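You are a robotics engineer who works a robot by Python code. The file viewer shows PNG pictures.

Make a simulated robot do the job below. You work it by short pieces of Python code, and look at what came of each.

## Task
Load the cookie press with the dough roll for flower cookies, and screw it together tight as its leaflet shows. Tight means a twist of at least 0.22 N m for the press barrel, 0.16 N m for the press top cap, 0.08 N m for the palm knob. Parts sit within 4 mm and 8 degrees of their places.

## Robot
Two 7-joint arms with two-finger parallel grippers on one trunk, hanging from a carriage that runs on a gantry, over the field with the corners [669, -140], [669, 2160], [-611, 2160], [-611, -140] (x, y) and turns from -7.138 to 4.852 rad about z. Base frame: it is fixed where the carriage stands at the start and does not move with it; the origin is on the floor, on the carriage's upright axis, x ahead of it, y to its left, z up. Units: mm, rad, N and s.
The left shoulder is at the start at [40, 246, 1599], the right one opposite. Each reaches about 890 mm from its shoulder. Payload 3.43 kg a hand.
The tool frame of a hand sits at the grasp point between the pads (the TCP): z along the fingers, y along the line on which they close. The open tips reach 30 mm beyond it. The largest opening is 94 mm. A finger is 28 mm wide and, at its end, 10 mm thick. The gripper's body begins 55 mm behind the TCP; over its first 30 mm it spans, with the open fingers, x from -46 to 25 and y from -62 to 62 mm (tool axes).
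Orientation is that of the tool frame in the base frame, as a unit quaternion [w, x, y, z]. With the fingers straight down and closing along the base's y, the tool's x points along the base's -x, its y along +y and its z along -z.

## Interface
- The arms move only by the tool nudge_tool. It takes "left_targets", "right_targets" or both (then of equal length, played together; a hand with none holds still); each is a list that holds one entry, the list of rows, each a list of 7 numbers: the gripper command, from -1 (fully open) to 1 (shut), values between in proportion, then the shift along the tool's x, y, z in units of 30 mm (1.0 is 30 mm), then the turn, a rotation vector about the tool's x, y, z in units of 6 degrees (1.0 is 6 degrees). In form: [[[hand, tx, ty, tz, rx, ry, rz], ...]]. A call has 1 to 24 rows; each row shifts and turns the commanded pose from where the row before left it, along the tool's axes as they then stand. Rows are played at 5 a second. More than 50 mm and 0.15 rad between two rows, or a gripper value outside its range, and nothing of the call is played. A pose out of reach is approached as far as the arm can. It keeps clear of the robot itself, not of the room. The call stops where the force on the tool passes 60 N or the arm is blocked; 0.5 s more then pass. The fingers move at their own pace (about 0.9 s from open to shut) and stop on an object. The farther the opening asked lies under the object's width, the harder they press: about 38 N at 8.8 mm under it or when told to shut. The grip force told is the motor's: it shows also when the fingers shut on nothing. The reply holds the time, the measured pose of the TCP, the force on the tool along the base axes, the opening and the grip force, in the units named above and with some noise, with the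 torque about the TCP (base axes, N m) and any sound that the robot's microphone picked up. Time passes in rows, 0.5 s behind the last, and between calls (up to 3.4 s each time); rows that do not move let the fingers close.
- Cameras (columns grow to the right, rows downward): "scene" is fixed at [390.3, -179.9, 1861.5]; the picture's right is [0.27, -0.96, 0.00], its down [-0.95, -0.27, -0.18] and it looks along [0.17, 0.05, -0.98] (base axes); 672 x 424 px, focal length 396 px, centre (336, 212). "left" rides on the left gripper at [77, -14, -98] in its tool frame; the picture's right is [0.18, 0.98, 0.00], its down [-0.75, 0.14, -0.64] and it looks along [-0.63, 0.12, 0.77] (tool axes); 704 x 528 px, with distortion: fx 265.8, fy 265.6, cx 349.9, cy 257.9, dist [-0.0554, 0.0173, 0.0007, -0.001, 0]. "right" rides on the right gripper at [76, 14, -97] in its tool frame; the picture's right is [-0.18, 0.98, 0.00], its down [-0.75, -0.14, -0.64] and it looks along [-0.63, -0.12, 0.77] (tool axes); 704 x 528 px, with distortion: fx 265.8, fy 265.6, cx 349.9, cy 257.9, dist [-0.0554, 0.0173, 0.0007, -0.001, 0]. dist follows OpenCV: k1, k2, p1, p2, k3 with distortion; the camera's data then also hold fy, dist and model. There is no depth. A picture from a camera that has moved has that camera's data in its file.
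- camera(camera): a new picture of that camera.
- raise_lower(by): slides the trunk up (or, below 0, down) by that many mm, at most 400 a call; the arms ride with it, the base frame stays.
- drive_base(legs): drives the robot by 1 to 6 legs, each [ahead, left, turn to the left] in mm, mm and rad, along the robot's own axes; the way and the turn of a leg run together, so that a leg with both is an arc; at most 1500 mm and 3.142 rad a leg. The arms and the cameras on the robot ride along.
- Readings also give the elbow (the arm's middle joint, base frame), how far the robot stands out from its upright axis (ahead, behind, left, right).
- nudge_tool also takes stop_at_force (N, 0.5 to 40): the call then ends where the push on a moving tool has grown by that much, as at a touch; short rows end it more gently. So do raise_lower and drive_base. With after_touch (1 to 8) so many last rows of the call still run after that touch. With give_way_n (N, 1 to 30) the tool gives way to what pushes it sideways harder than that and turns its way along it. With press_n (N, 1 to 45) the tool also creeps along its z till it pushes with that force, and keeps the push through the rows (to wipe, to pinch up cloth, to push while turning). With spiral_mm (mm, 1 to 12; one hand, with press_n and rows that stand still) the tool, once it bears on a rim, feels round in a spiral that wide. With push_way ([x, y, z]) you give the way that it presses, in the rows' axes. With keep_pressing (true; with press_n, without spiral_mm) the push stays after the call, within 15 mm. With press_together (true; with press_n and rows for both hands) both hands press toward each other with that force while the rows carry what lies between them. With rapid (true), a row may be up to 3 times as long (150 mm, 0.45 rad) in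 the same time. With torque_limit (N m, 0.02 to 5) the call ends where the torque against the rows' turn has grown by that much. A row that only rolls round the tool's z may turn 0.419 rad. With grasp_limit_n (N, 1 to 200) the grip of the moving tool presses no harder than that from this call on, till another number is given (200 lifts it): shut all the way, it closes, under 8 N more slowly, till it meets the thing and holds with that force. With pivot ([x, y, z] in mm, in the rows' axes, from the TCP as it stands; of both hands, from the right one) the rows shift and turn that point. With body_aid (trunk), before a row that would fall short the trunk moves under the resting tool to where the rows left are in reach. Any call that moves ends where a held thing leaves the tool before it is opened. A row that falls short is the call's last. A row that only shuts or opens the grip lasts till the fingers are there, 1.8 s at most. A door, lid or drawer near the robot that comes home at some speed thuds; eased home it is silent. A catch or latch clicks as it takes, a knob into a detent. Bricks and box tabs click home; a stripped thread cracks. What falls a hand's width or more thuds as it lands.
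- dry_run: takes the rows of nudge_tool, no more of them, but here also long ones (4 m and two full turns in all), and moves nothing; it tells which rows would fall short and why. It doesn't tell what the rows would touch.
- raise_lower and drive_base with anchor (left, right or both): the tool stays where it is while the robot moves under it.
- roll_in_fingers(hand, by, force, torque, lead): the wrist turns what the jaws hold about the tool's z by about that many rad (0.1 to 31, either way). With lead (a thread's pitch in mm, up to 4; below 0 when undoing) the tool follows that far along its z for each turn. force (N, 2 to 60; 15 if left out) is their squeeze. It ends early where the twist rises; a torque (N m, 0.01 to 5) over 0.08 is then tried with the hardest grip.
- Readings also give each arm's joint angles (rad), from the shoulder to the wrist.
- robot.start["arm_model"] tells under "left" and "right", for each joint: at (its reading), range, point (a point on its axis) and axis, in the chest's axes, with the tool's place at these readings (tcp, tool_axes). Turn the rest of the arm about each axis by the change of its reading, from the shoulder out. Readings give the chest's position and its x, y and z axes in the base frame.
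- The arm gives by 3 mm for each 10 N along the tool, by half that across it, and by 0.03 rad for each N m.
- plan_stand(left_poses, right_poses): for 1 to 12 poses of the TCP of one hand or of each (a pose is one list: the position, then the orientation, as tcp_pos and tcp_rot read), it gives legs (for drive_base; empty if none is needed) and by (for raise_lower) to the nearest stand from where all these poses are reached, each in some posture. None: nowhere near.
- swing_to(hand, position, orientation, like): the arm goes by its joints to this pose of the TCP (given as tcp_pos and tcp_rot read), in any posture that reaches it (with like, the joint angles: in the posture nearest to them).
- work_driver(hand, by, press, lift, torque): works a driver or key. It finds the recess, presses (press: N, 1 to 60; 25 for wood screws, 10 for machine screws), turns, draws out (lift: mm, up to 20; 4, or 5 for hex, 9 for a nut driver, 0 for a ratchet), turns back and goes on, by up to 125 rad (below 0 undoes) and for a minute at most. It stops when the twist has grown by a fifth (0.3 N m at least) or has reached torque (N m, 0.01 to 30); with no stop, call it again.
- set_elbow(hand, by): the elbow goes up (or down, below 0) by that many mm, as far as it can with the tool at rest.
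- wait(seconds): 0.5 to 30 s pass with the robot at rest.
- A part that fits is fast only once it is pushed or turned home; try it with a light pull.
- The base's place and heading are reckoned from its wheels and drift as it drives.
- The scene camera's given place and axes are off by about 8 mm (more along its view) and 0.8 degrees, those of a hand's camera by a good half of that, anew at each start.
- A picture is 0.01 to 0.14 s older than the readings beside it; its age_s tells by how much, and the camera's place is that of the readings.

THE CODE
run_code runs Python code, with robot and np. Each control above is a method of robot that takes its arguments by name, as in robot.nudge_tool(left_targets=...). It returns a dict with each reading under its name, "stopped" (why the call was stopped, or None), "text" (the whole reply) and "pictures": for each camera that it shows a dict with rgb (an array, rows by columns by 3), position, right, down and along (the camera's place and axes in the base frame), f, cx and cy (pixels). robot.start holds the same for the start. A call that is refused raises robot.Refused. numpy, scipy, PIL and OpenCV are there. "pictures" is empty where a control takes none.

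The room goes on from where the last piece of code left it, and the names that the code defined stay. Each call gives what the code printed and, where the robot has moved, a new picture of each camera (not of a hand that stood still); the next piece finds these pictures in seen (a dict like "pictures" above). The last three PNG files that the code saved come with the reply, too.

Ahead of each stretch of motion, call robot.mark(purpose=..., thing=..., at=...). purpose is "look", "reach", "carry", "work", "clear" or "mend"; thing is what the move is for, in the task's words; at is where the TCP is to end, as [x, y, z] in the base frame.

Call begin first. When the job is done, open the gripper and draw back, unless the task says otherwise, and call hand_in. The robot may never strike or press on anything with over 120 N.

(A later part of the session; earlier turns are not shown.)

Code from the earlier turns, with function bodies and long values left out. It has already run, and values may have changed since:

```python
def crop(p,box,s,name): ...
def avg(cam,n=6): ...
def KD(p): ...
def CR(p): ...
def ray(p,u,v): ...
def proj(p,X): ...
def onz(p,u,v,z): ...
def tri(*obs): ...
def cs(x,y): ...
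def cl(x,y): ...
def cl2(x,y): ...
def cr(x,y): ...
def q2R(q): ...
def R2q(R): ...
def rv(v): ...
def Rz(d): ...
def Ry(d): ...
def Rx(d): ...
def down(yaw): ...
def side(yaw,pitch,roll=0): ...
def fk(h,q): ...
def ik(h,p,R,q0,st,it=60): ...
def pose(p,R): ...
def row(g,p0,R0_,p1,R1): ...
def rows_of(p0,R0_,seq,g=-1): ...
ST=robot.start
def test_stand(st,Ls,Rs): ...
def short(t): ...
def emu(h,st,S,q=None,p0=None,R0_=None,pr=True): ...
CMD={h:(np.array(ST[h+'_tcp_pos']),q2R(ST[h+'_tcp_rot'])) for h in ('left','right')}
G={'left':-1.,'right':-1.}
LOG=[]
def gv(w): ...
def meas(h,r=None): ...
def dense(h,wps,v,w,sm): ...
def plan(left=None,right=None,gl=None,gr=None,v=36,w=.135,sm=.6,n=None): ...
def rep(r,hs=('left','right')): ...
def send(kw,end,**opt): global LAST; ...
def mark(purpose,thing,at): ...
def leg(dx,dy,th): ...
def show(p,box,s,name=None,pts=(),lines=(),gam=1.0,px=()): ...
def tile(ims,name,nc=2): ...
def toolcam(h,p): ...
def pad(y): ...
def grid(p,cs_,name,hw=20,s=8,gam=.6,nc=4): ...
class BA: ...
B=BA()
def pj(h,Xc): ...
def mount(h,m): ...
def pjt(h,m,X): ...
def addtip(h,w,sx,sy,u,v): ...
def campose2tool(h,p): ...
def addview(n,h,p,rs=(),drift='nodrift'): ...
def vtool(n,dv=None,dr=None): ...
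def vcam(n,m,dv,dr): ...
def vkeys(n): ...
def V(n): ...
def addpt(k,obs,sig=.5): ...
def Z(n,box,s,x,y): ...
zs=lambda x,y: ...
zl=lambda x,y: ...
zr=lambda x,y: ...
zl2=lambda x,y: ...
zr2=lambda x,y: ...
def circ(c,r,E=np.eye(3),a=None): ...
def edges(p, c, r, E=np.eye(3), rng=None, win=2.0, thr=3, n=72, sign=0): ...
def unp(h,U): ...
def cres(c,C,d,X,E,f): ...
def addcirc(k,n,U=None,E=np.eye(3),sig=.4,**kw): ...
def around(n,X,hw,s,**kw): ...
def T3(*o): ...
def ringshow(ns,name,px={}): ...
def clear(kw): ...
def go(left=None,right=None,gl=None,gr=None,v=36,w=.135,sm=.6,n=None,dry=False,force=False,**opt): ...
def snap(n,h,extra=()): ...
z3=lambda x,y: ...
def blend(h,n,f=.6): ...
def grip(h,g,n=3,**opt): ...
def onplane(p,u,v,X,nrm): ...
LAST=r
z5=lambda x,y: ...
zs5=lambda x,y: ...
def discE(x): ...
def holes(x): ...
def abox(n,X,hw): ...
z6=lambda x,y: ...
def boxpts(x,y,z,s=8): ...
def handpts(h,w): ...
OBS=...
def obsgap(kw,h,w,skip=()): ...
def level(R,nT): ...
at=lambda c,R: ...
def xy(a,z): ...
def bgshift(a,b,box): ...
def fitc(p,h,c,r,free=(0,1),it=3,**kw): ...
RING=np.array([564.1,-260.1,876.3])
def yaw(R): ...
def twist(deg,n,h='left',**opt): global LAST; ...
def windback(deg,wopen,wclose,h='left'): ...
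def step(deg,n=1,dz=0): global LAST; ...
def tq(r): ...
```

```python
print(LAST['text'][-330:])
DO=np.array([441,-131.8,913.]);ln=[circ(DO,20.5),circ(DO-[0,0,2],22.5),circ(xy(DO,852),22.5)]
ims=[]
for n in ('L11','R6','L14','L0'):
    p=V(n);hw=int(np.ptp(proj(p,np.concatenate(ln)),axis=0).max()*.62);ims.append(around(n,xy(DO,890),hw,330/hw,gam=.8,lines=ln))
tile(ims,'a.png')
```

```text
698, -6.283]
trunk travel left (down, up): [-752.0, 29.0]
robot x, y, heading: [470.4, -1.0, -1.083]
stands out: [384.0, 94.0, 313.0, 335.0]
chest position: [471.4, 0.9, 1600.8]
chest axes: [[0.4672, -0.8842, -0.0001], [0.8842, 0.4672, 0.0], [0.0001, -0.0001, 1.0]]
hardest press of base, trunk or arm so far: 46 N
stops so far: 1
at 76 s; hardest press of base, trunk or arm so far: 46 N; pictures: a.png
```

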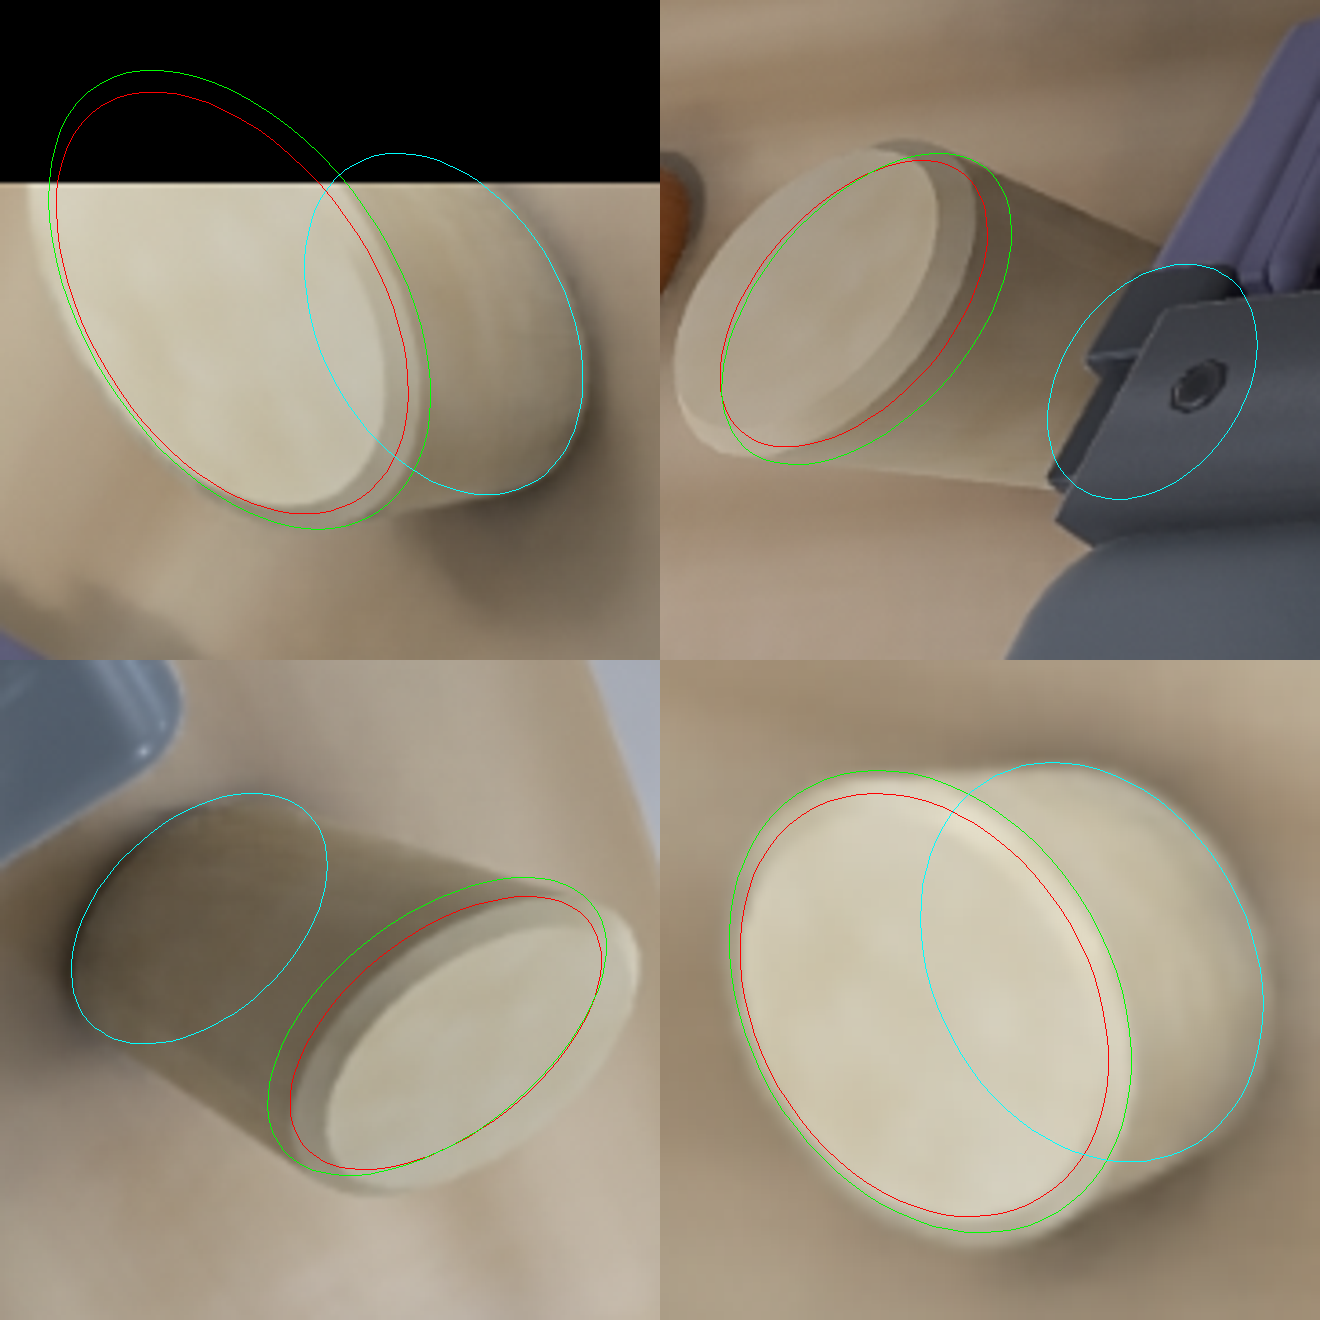

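```python
DO=np.array([441,-131.5,919.5]);OBS['dough']=(441,-131.5,22.5,919.5);OBS['press']=(564.3,-260,28,984.5)
mark('clear','press barrel',xy(RING,1035))
grip('left',gv(66),n=1);CMD['left']=meas('left')
go(left=[(xy(RING,1035),down(-330))],w=.145)
mark('reach','dough roll',xy(DO,968))
args=dict(left=[([530,-175,1045],down(-255)),(xy(DO,1005),down(-200)),(xy(DO,968),down(-175))],w=.14,gl=gv(64))
assert obsgap(plan(**args)[0],'left',66)>5
go(**args);snap('L16','left')
ln=[circ(DO,20),circ(DO-[0,0,2.5],22.3),circ(xy(DO,852),22.3)]
around('L16',DO,75,7,name='a.png',gam=.9,lines=ln)
```

```text
t 76.9 stopped: None {'left_mean force': [-0.04, -0.05, 0.31], 'right_mean force': [-0.35, 0.55, 2.53], "left joints allow a turn about the tool's z of": [0.698, -6.283], 'hardest press of base, trunk or arm so far': '46 N', 'stops so far': 1}
left [ 565.1 -260.   983.8] err [0.1 0.  0.1] [ 0.  -0.  -0.7] F [0.2, 1.1, -0.4] M [-0.01, 0.03, 0.0] open 65.9 0.1 
   q [0.949, -0.019, -2.028, 1.342, -1.0, -0.511, -2.728] elbow [800.9, -168.6, 1390.7]
 pred left [ 0.85  0.08 -1.72  1.48 -1.27 -0.7  -1.76] elbow [ 821. -144. 1370.] wall gap 27 leaflet gap 109
t 79.1 stopped: None {"left joints allow a turn about the tool's z of": [1.745, -5.061], 'hardest press of base, trunk or arm so far': '46 N', 'stops so far': 1}
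left [ 564.3 -258.4 1034.6] err [ 0.2  1.7 -0.4] [-0.17  0.19 -0.09] F [0.3, -1.2, 0.2] M [-0.02, 0.01, 0.03] open 65.9 0.1 
   q [0.855, 0.08, -1.74, 1.482, -1.253, -0.689, -1.759] elbow [823.8, -141.3, 1372.1]
 gaps left {'rod': 62, 'piston': 151, 'dough': 21, 'knob': 181, 'cap': 117, 'ring': 119, 'press': 21} table 88
 pred left [ 0.33  0.02 -1.62  1.38 -0.98 -1.18  0.6 ] elbow [ 735.  -27. 1277.] wall gap 29 leaflet gap 109
t 83.9 stopped: None {"left joints allow a turn about the tool's z of": [2.094, -4.712], 'hardest press of base, trunk or arm so far': '46 N', 'stops so far': 1}
left [ 440.1 -131.5  968.3] err [-0.9  0.   0.3] [ 0.11  0.   -0.3 ] F [0.7, -0.5, 0.9] M [0.02, 0.01, -0.02] open 63.2 0.0 
   q [0.447, -0.037, -1.773, 1.358, -1.061, -1.052, 0.819] elbow [732.8, -63.4, 1293.5]
at 84 s; hardest press of base, trunk or arm so far: 46 N; pictures: scene, left, a.png
```

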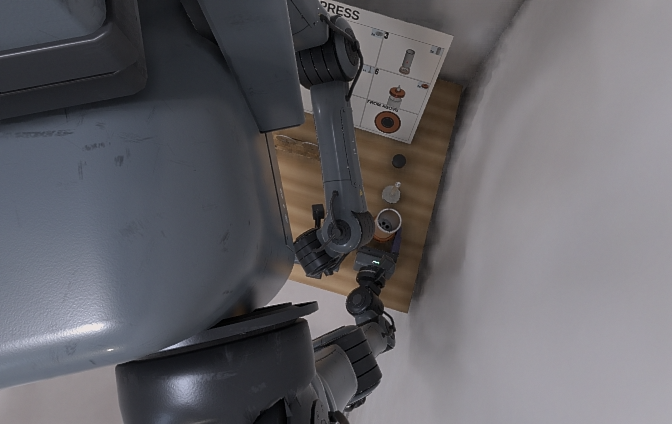

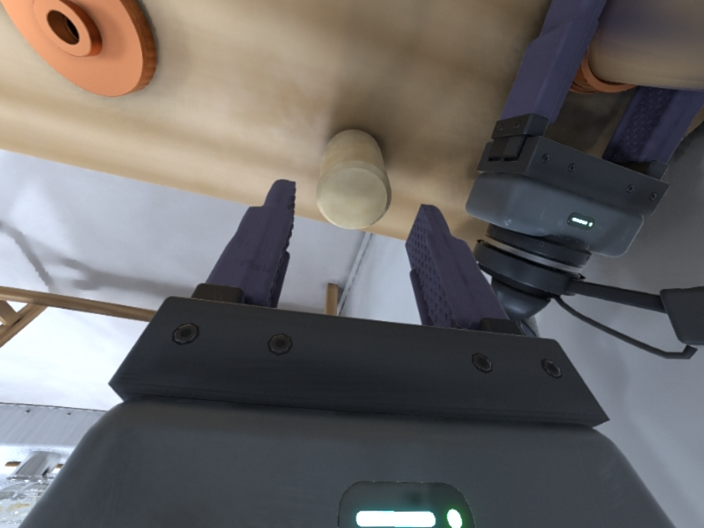

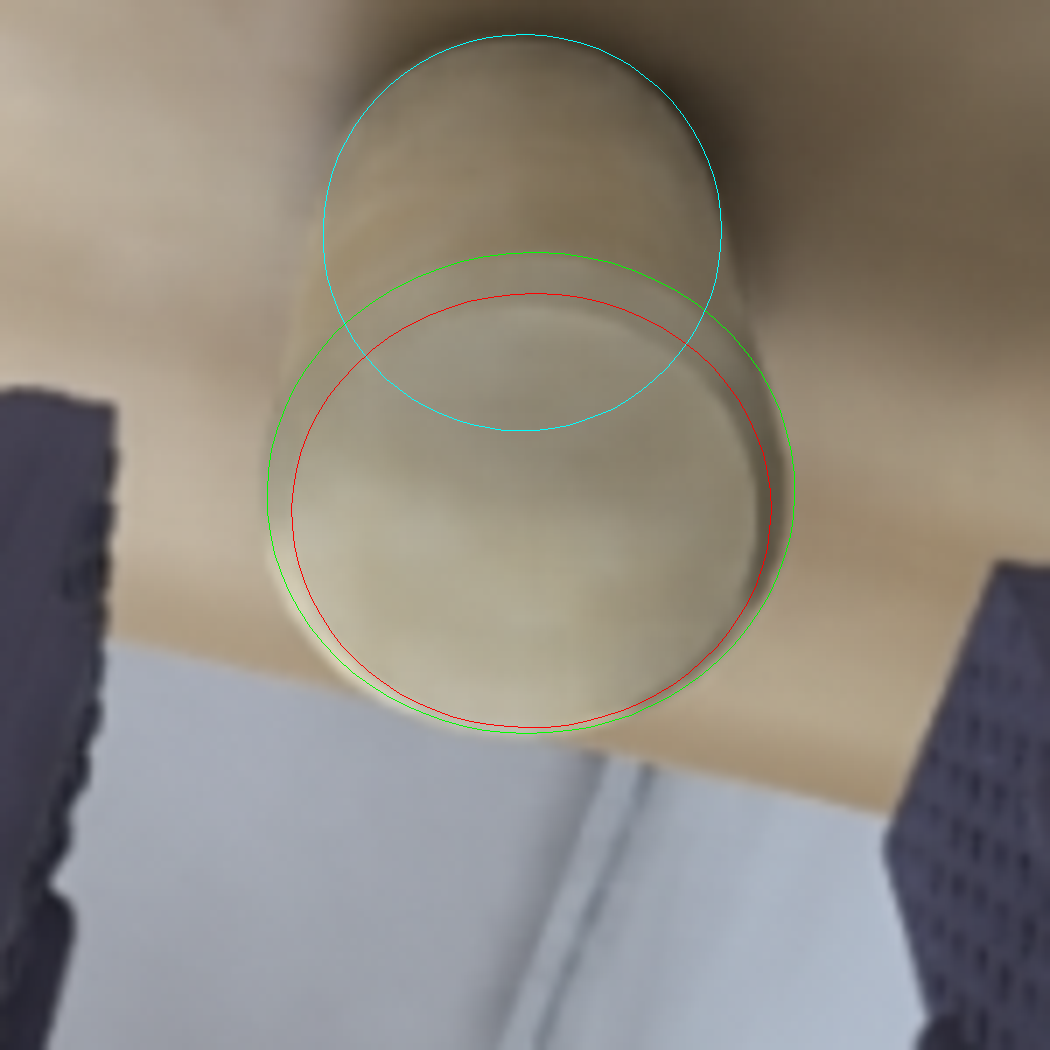

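```python
DO=np.array([440.6,-131.0,919.5]);blend('left','L16',.7)
mark('reach','dough roll',xy(DO,935))
go(left=[(xy(DO,935),down(-175))],gl=gv(58),v=16)
send({'left_targets':[[[gv(w),0,0,0,0,0,0] for w in (50,41.3,41.3,41.3)]]},{'left':(CMD['left'],gv(41.3))})
assert LAST['left_grasp_force']>4
OBS.pop('dough')
TOP=np.array([564.4,-260.1,984.5])
mark('carry','dough roll',xy(TOP,1078))
go(left=[(xy(DO,985),down(-175)),([520,-160,1085],down(-175)),(xy(TOP,1090),down(-175)),(xy(TOP,1078),down(-175))],v=28,sm=.5)
snap('L17','left');snap('R17','right')
t,R=vtool('L17');ln=[circ(TOP,24.2),circ(TOP,27.5),circ(t+R@[0,0,83],22.3),circ(t+R@[0,0,18],22.3)]
around('L17',TOP+[0,0,25],90,6,name='a.png',gam=.8,lines=ln);show(V('R17'),(0,0,704,330),2,'b.png',gam=.7,lines=ln[:3])
```

```text
blend [0.32 0.09 0.22] [ 0.1  -0.01 -0.33]
 pred left [ 0.46 -0.06 -1.86  1.25 -0.9  -0.98  0.73] elbow [ 728.  -68. 1293.] wall gap 149 leaflet gap 194
t 85.4 stopped: None {"left joints allow a turn about the tool's z of": [1.571, -4.538], 'hardest press of base, trunk or arm so far': '46 N', 'stops so far': 1}
left [ 440.2 -131.1  933.4] err [-0.4 -0.1 -1.6] [0.11 0.   0.04] F [0.4, -0.8, -0.1] M [-0.02, -0.01, -0.01] open 57.8 0.1 
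   q [0.452, -0.061, -1.85, 1.248, -0.899, -0.979, 0.721] elbow [724.5, -64.2, 1291.8]
t 86.7 stopped: None {'left_mean force': [0.05, -0.02, 0.23], 'right_mean force': [0.1, 0.37, -0.16], "left joints allow a turn about the tool's z of": [1.571, -4.538], 'hardest press of base, trunk or arm so far': '46 N', 'stops so far': 1}
left [ 440.2 -130.9  933.4] err [-0.4  0.1 -1.6] [0.11 0.   0.04] F [-0.3, 0.3, 0.5] M [-0.04, 0.04, -0.01] open 44.4 12.1 
   q [0.452, -0.061, -1.852, 1.248, -0.897, -0.979, 0.721] elbow [724.5, -64.2, 1291.8]
 pred left [ 0.99  0.07 -1.79  1.61 -1.33 -0.59  1.14] elbow [ 830. -171. 1406.] wall gap 27 leaflet gap 99
t 89.8 stopped: None {"left joints allow a turn about the tool's z of": [4.538, -1.92], 'hardest press of base, trunk or arm so far': '46 N', 'stops so far': 1}
left [ 565.  -258.6 1077.8] err [ 0.6  1.5 -0.2] [-0.12  0.22  0.16] F [-0.7, 0.3, -2.3] M [-0.01, -0.01, 0.02] open 44.4 12.1 
   q [1.154, 0.005, -1.998, 1.644, -1.169, -0.447, 1.243] elbow [826.1, -201.8, 1449.1]
at 90 s; hardest press of base, trunk or arm so far: 46 N; pictures: scene, left, a.png, b.png
```

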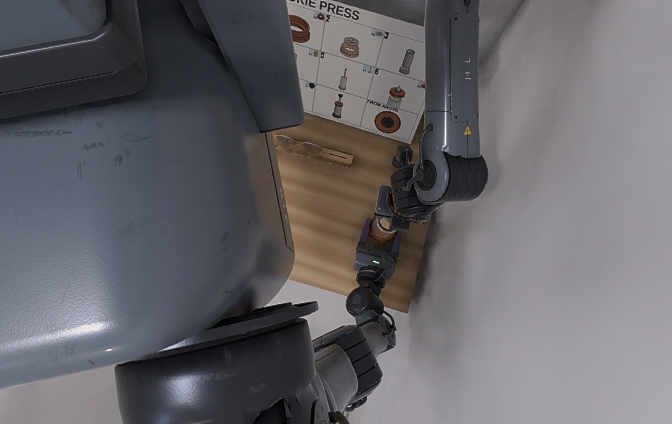

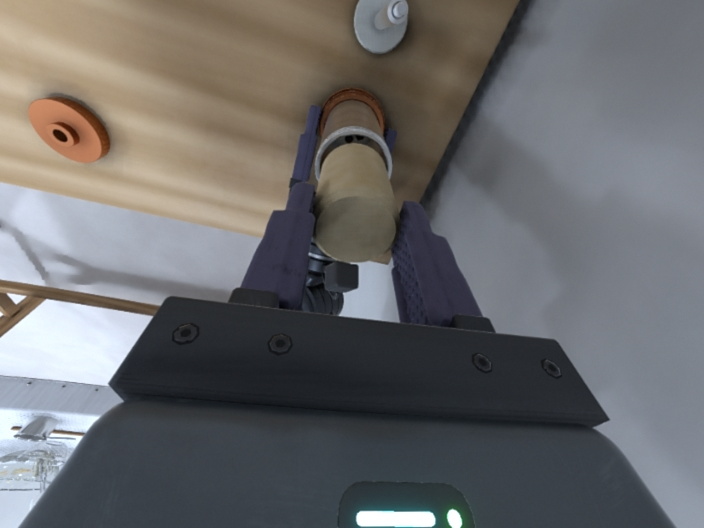

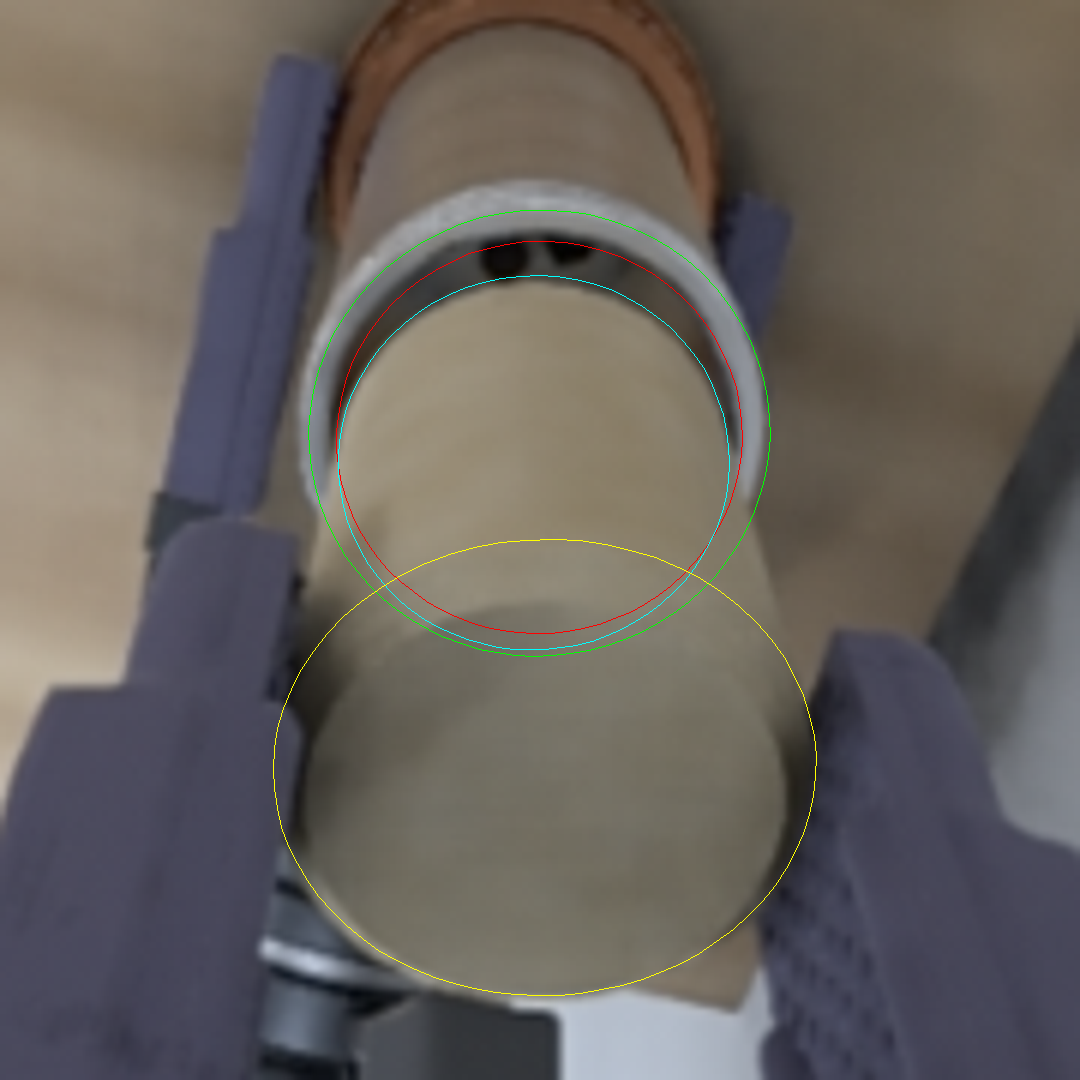

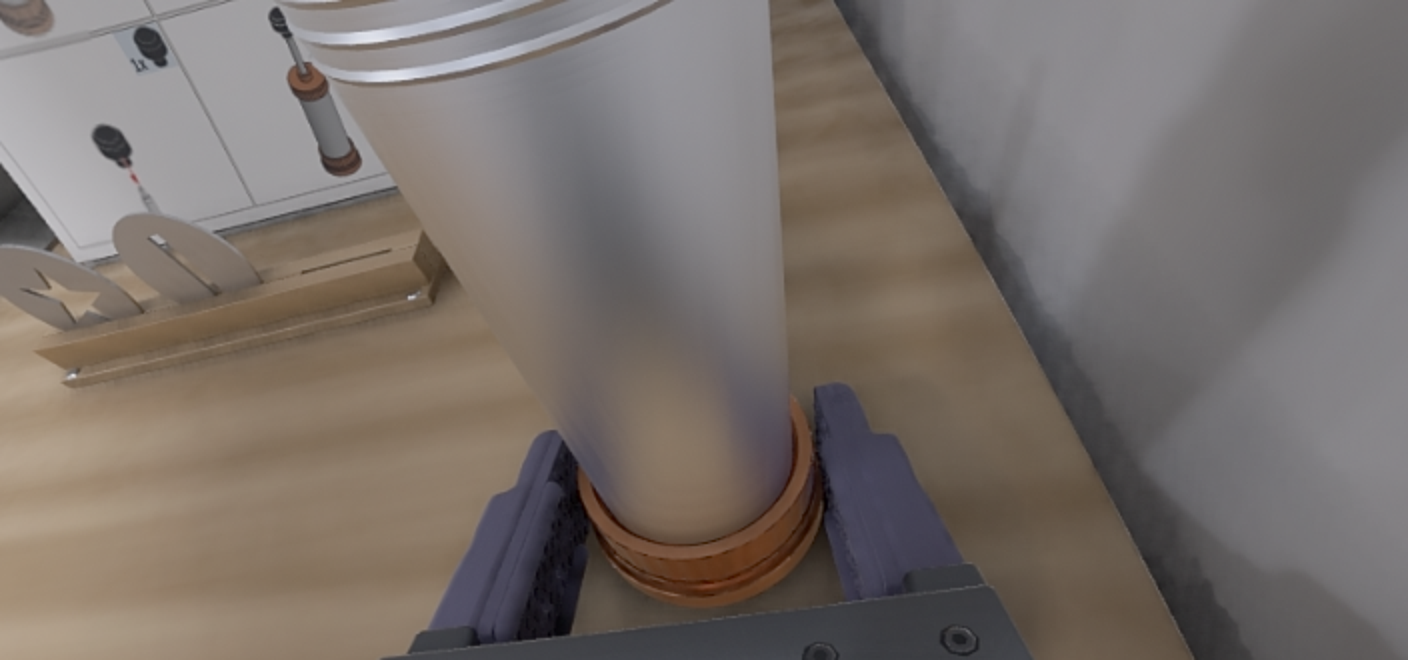

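```python
mark('carry','dough roll',xy(TOP,1016.5))
go(left=[(CMD['left'][0]+[0.4,0,-61.5],CMD['left'][1])],v=8,stop_at_force=4)
if not LAST['stopped']:
    mark('clear','dough roll',xy(TOP,1016.5));grip('left',gv(54),n=2)
snap('L18','left');print(LAST['text'][-300:])
around('L18',TOP,90,6,name='a.png',gam=.7,lines=[circ(TOP,24.2),circ(TOP,27.5),circ(xy(TOP,935.3),20)])
```

```text
pred left [ 1.06 -0.03 -2.08  1.46 -1.03 -0.46  1.1 ] elbow [ 808. -192. 1421.] wall gap 34 leaflet gap 106
t 92.8 stopped: None {"left joints allow a turn about the tool's z of": [4.363, -5.236], 'hardest press of base, trunk or arm so far': '46 N', 'stops so far': 1}
left [ 566.2 -259.1 1016.2] err [ 1.4  1.  -0.3] [-0.    0.11  0.16] F [0.8, 0.2, -1.3] M [0.0, -0.05, 0.01] open 44.4 12.1 
   q [1.052, -0.023, -2.07, 1.464, -1.031, -0.466, 1.093] elbow [809.3, -190.5, 1420.8]
t 93.8 stopped: None {'left_mean force': [0.07, 0.12, -0.38], 'right_mean force': [-0.23, 0.26, 0.23], "left joints allow a turn about the tool's z of": [4.363, -5.236], 'hardest press of base, trunk or arm so far': '46 N', 'stops so far': 1}
left [ 566.  -258.9 1016.3] err [ 1.2  1.2 -0.2] [-0.01  0.23  0.16] F [-0.7, 1.2, -0.9] M [0.03, -0.02, 0.02] open 54.2 0.1 
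   q [1.052, -0.023, -2.07, 1.464, -1.031, -0.466, 1.093] elbow [809.3, -190.5, 1420.8]
travel left (down, up): [-752.0, 29.0]
robot x, y, heading: [470.4, -1.0, -1.083]
stands out: [402.0, 94.0, 313.0, 336.0]
chest position: [471.4, 0.7, 1599.8]
chest axes: [[0.4672, -0.8842, 0.0], [0.8842, 0.4672, 0.0], [0.0, 0.0, 1.0]]
hardest press of base, trunk or arm so far: 46 N
stops so far: 1
at 94 s; hardest press of base, trunk or arm so far: 46 N; pictures: scene, left, a.png
```

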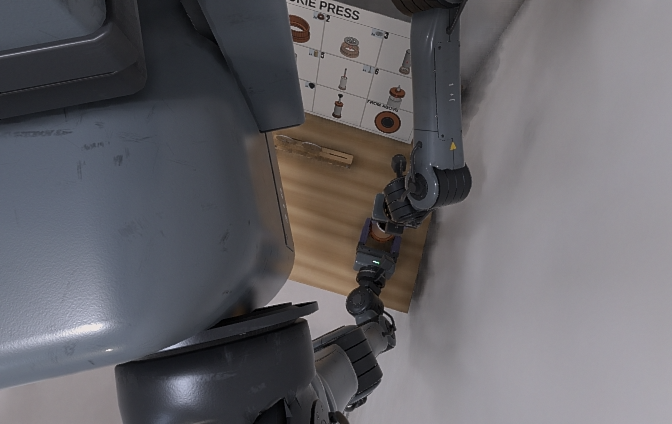

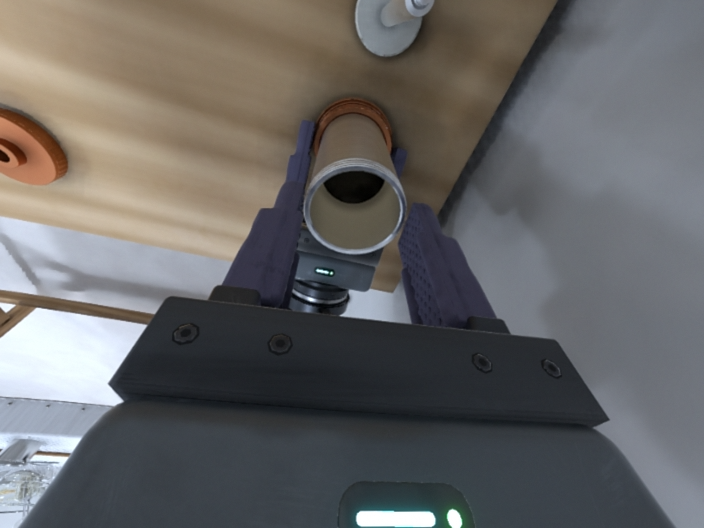

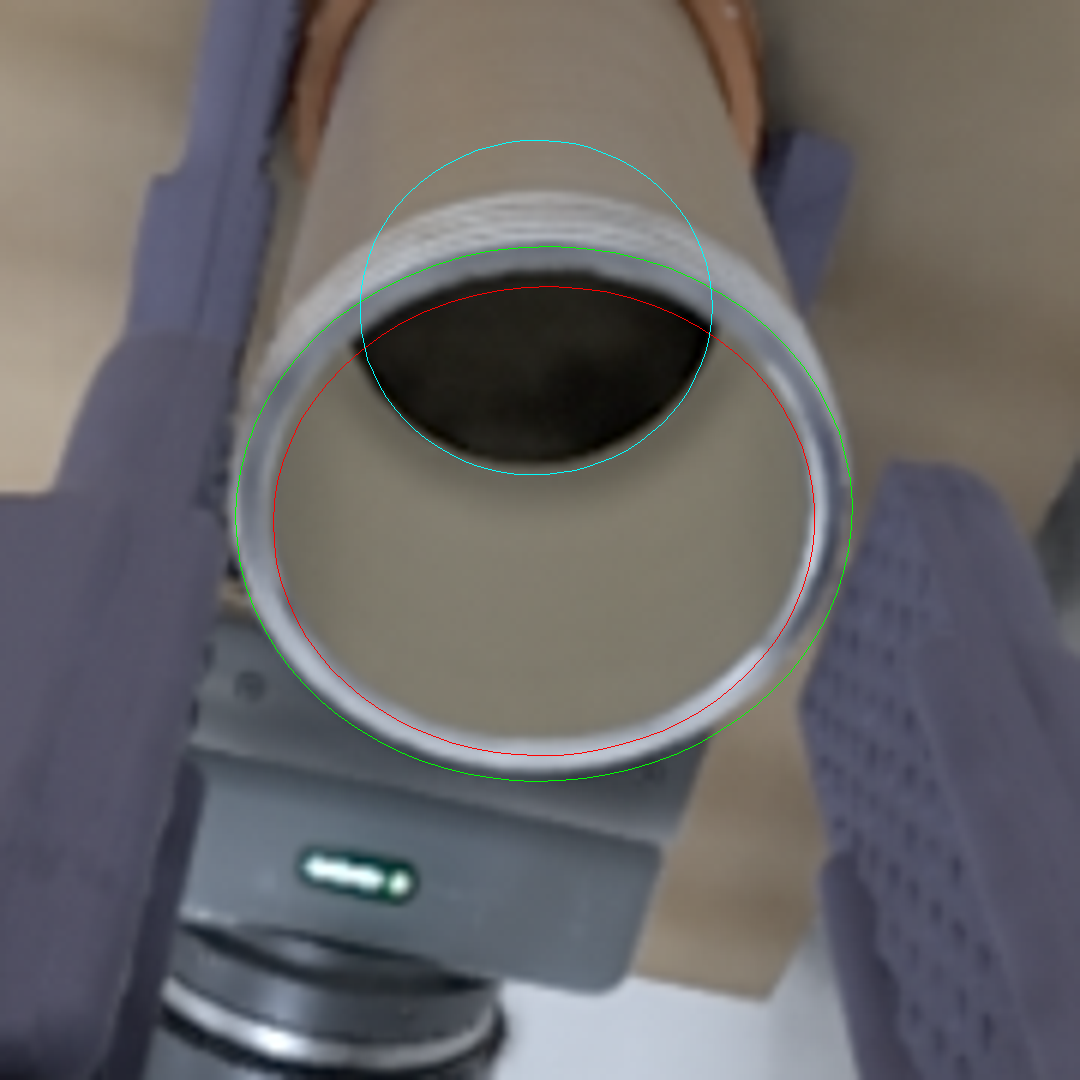

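```python
B.var('pist',[656.3,-260.2,858.5,23.2]);B.var('top',list(TOP)+[24.2],[5,5,3,.1])
for it in range(2):
    for n in ('L8','L9','L15','L6','L7','R12','R2','L2','L18','L17'): addcirc('pist',n,sign=-1,win=2.5,rng=[(60,150),(210,300)])
    addcirc('top','L18',sign=1,win=3,rng=[(-40,40),(120,240)]);addcirc('top','L17',sign=1,win=2,rng=[(-70,70)])
    B.solve(verbose=False)
B.pr('pist','rodtop','top','vL18','vL17')
PL=B.v['rodtop'].copy();ln=[circ(B.v['pist'],B.v['pist'][3]),circ(xy(PL,964),6),circ(xy(PL,964),3),circ(xy(PL,PL[2]-1),3)]
show(V('L15'),(110,30,300,170),7,'a.png',gam=.9,lines=ln)
for y in (-120,-90,-50):
    go(left=[([590,-255,1035],down(-175+(y+175)*.45)),(xy(PL,1030),down(y-10)),(xy(PL,1015),down(y))],dry=True)
```

```text
pist [ 656.74 -260.04  858.46   23.91] +- [0.22 0.22 0.38 0.05]
rodtop [ 656.89 -259.73  973.42] +- [0.34 0.31 0.52]
top [ 564.94 -259.5   984.5    24.21] +- [0.41 0.29 0.89 0.1 ]
vL18 [-0.57 -0.38  0.07  0.    0.02  0.02] +- [0.29 0.29 0.56 0.07 0.07 0.08]
vL17 [-0.42 -0.4  -0.04 -0.07  0.04 -0.04] +- [0.34 0.32 0.58 0.07 0.07 0.08]
 pred left [ 0.97  0.26 -1.88  1.53 -1.07 -0.56  1.78] elbow [ 887. -132. 1403.] wall gap 35 leaflet gap 42
10 every row is in reach
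 pred left [ 0.89  0.29 -1.75  1.52 -1.13 -0.63  2.23] elbow [ 886. -114. 1385.] wall gap 35 leaflet gap 41
13 every row is in reach
 pred left [ 0.78  0.31 -1.59  1.51 -1.19 -0.72  2.84] elbow [ 881.  -91. 1363.] wall gap 34 leaflet gap 46
19 every row is in reach
at 94 s; hardest press of base, trunk or arm so far: 46 N; pictures: scene, a.png
```

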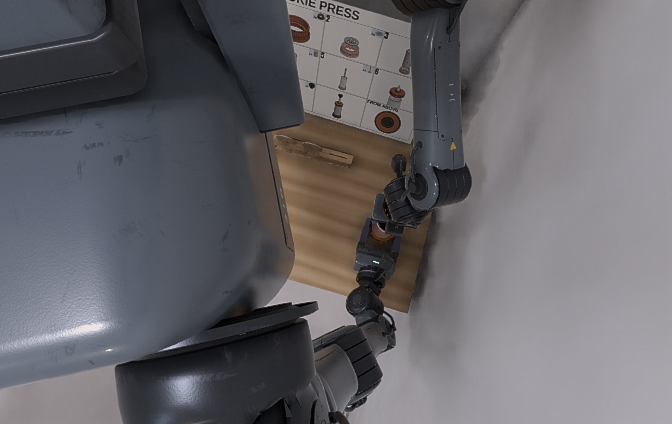

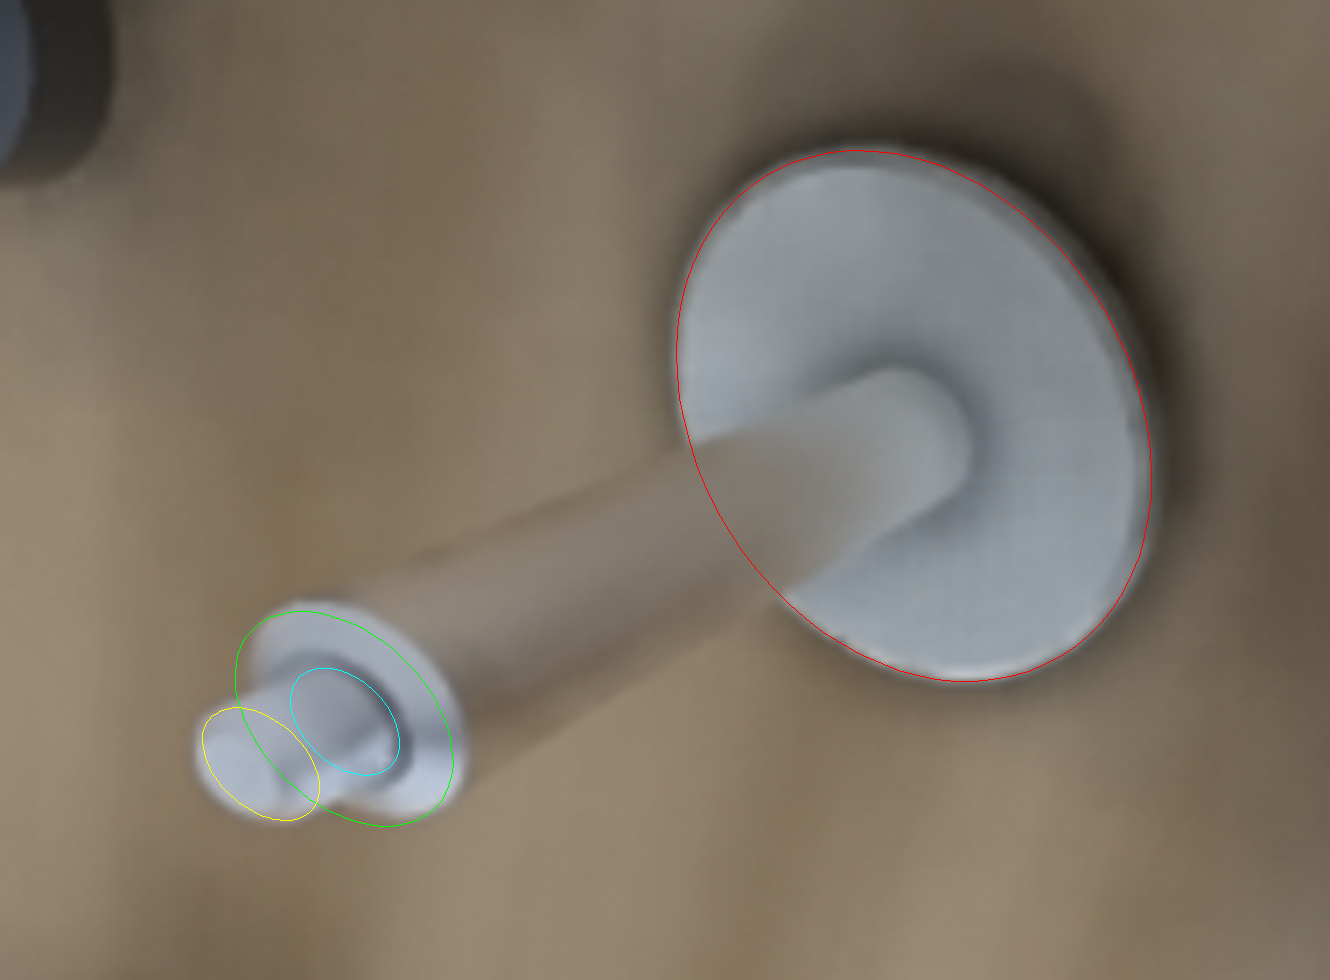

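```python
blend('left','L18',.8);PL=np.array([656.8,-259.9,973.4]);TOP=B.v['top'][:3].copy()
mark('reach','plunger',xy(PL,962))
args=dict(left=[(xy(TOP,1034),down(-170)),(xy(PL,1032),down(-138)),(xy(PL,1000),down(-135)),(xy(PL,962),down(-135))],gl=gv(36),v=24,sm=.4)
print(obsgap(plan(**args)[0],'left',36))
go(**args);snap('L19','left')
ln=[circ(B.v['pist'],23.7),circ(xy(PL,963),6),circ(xy(PL,972.5),3)]
around('L19',xy(PL,930),90,6,name='a.png',gam=.8,lines=ln)
t,R=vtool('L19');print(R.T@(PL-t))
```

```text
blend [ 0.81  0.33 -0.57] [-0.02  0.21  0.13]
 gaps left {'rod': 11, 'piston': 72, 'knob': 68, 'cap': 278, 'ring': 63, 'press': 9} table 82
8.595685732300694
 pred left [ 0.94  0.2  -1.99  1.36 -0.9  -0.5   1.43] elbow [ 864. -137. 1390.] wall gap 35 leaflet gap 43
t 96.2 stopped: None {"left joints allow a turn about the tool's z of": [4.887, -4.363], 'hardest press of base, trunk or arm so far': '46 N', 'stops so far': 1}
left [ 655.9 -259.4  962.4] err [-0.9  0.5  0.4] [-0.27 -0.24  0.03] F [0.1, 0.4, 0.1] M [-0.01, -0.03, 0.02] open 36.3 0.0 
   q [0.949, 0.19, -2.0, 1.365, -0.904, -0.496, 1.442] elbow [861.8, -135.2, 1388.9]
[ -0.05   0.57 -11.8 ]
at 96 s; hardest press of base, trunk or arm so far: 46 N; pictures: scene, left, a.png
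```

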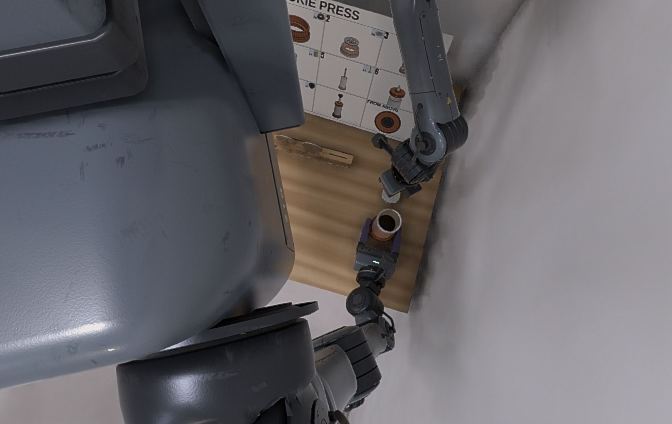

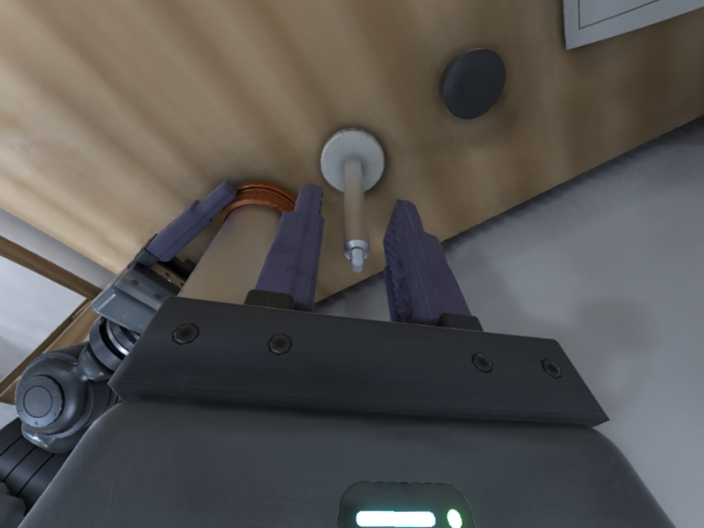

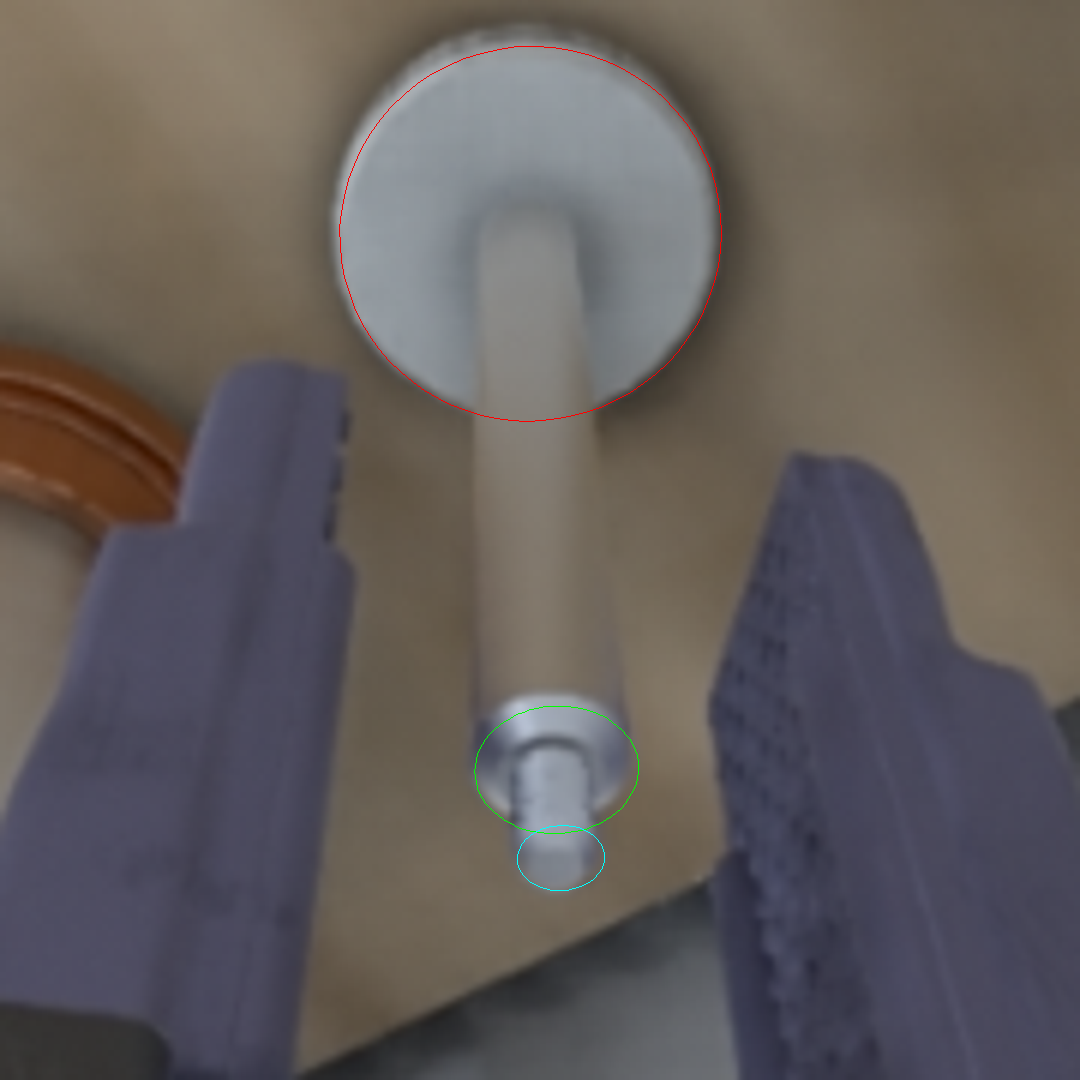

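```python
send({'left_targets':[[[gv(w),0,0,0,0,0,0] for w in (18,4,4,4)]]},{'left':(CMD['left'],gv(4))})
assert LAST['left_grasp_force']>10 and LAST['left_opening']>7
snap('L20','left')
OBS.pop('rod');OBS.pop('piston');Rp=CMD['left'][1];tg=TOP-Rp@[.5,0,0]
mark('carry','plunger',xy(tg,1103))
go(left=[(xy(PL,1118),Rp),(xy(tg,1118),Rp),(xy(tg,1103),Rp)],v=28,sm=.5)
snap('L21','left')
t,R=vtool('L21');ln=[circ(TOP,24.2),circ(TOP,27.5),circ(t+R@[.5,0,112.3],23.5),circ(t+R@[.5,0,102.3],23.5)]
around('L21',TOP,55,10,name='a.png',gam=.9,lines=ln)
print(t+R@[.5,0,112.3],TOP)
```

```text
t 97.8 stopped: None {'left_mean force': [-0.07, -0.1, 0.08], 'right_mean force': [-0.16, -0.16, 0.29], "left joints allow a turn about the tool's z of": [4.887, -4.363], 'hardest press of base, trunk or arm so far': '46 N', 'stops so far': 1}
left [ 655.8 -259.3  962.4] err [-1.   0.6  0.4] [-0.27 -0.24  0.03] F [0.2, 0.2, 0.9] M [0.02, 0.01, 0.0] open 11.2 25.8 
   q [0.948, 0.19, -2.0, 1.365, -0.904, -0.496, 1.442] elbow [861.8, -135.2, 1388.9]
 pred left [ 1.1   0.05 -1.85  1.69 -1.33 -0.51  1.95] elbow [ 834. -191. 1436.] wall gap 30 leaflet gap 24
t 100.6 stopped: None {"left joints allow a turn about the tool's z of": [5.411, -1.047], 'hardest press of base, trunk or arm so far': '46 N', 'stops so far': 1}
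left [ 563.3 -259.2 1103.1] err [-1.29  0.65  0.1 ] [-0.27 -0.24  0.03] F [0.3, -0.1, -0.2] M [-0.07, 0.0, -0.02] open 11.2 25.9 
   q [1.232, -0.017, -2.007, 1.716, -1.196, -0.4, 2.032] elbow [823.2, -213.1, 1473.6]
[ 564.52 -258.75  990.54] [ 564.94 -259.5   984.5 ]
at 101 s; hardest press of base, trunk or arm so far: 46 N; pictures: scene, left, a.png
```

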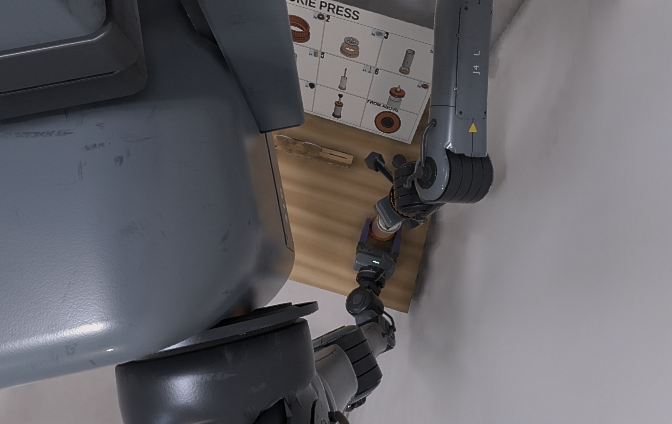

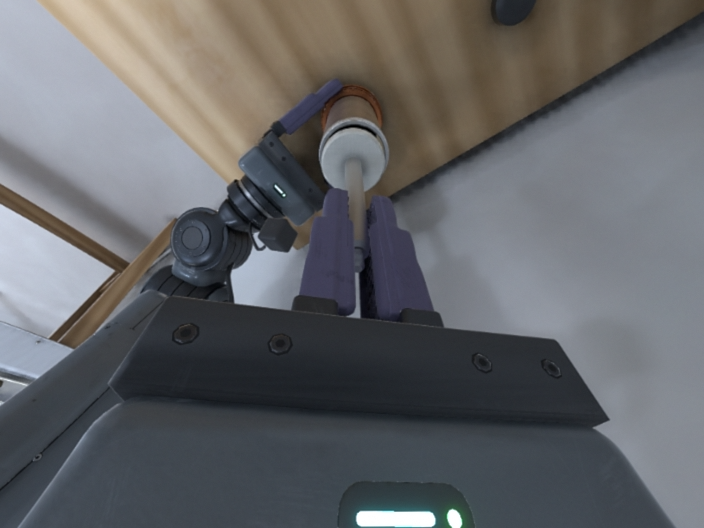

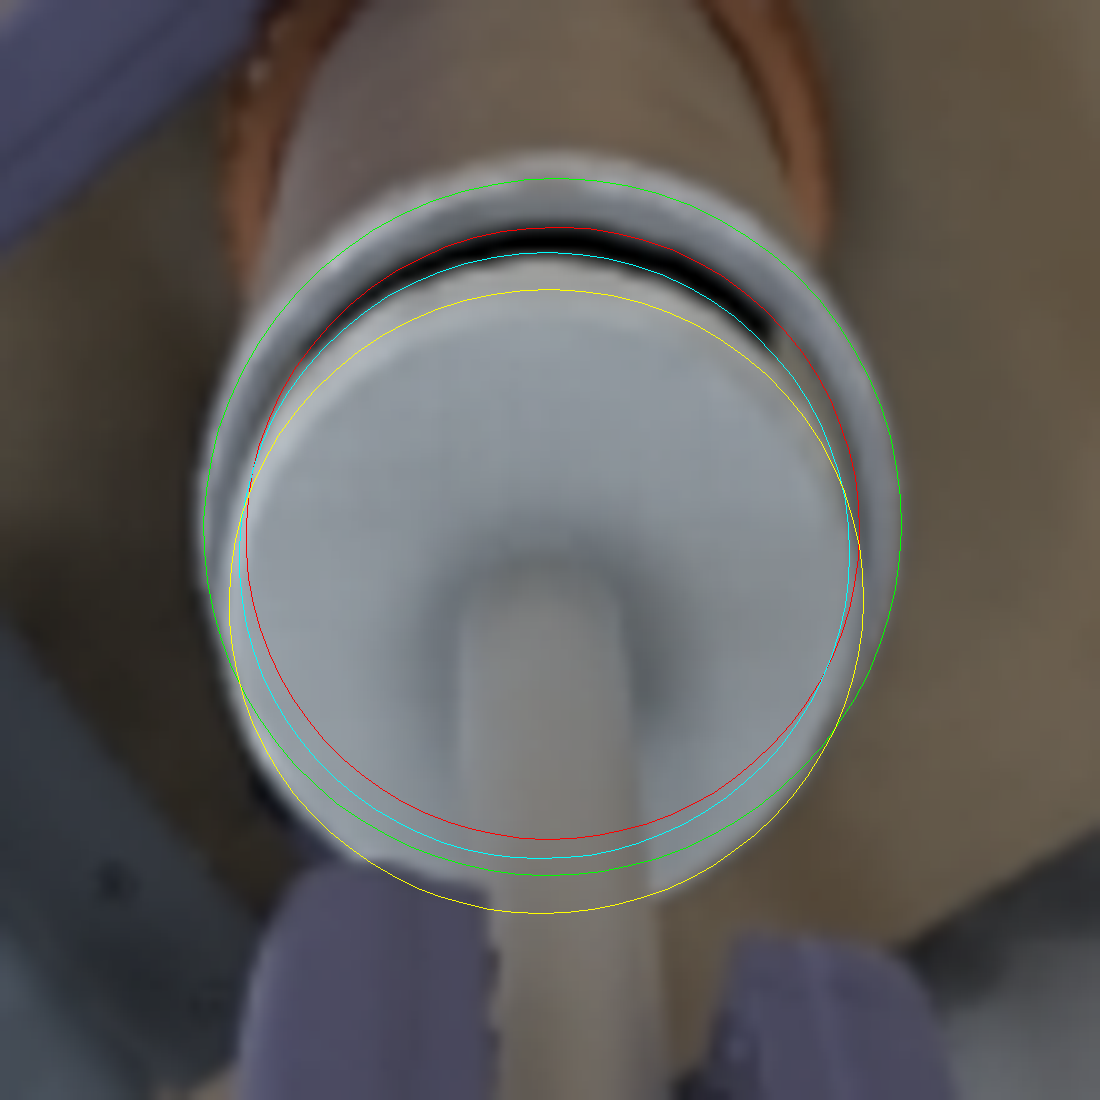

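```python
p0=CMD['left'][0]+Rp@[0.1,.7,0]
mark('carry','plunger',xy(p0,1047.5))
go(left=[(p0-[0,0,2],Rp),(xy(p0,1045),Rp)],v=4.5,sm=0,stop_at_force=3)
snap('L22','left')
t,R=vtool('L22');print(t+R@[.5,0,112.3])
around('L22',TOP,75,8,name='a.png',gam=.7,lines=[circ(TOP,24.2),circ(TOP,27.5),circ(t+R@[.5,0,102.3],23.5)])
```

```text
pred left [ 1.14 -0.03 -2.09  1.56 -1.06 -0.42  1.89] elbow [ 813. -204. 1444.] wall gap 36 leaflet gap 104
t 104.2 stopped: stopped in row 15 (left hand): the force on the tool changed by as much as was asked; the commanded pose now lies on the row's line, as far along as the tool got {"left joints allow a turn about the tool's z of": [5.236, -1.396], 'hardest press of base, trunk or arm so far': '46 N', 'stops so far': 1, 'stopped in row 15 (left hand)': "the force on the tool changed by as much as was asked; the commanded pose now lies on the row's line, as far along as the tool got"}
left [ 563.6 -259.6 1047.4] err [0. 0. 0.] [0. 0. 0.] F [0.5, 0.5, 0.9] M [0.04, 0.02, -0.02] open 11.2 25.5 
   q [1.134, -0.033, -2.073, 1.56, -1.082, -0.435, 1.897] elbow [813.6, -204.0, 1443.9]
[ 564.68 -259.76  934.17]
at 104 s; hardest press of base, trunk or arm so far: 46 N; pictures: scene, left, a.png
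```

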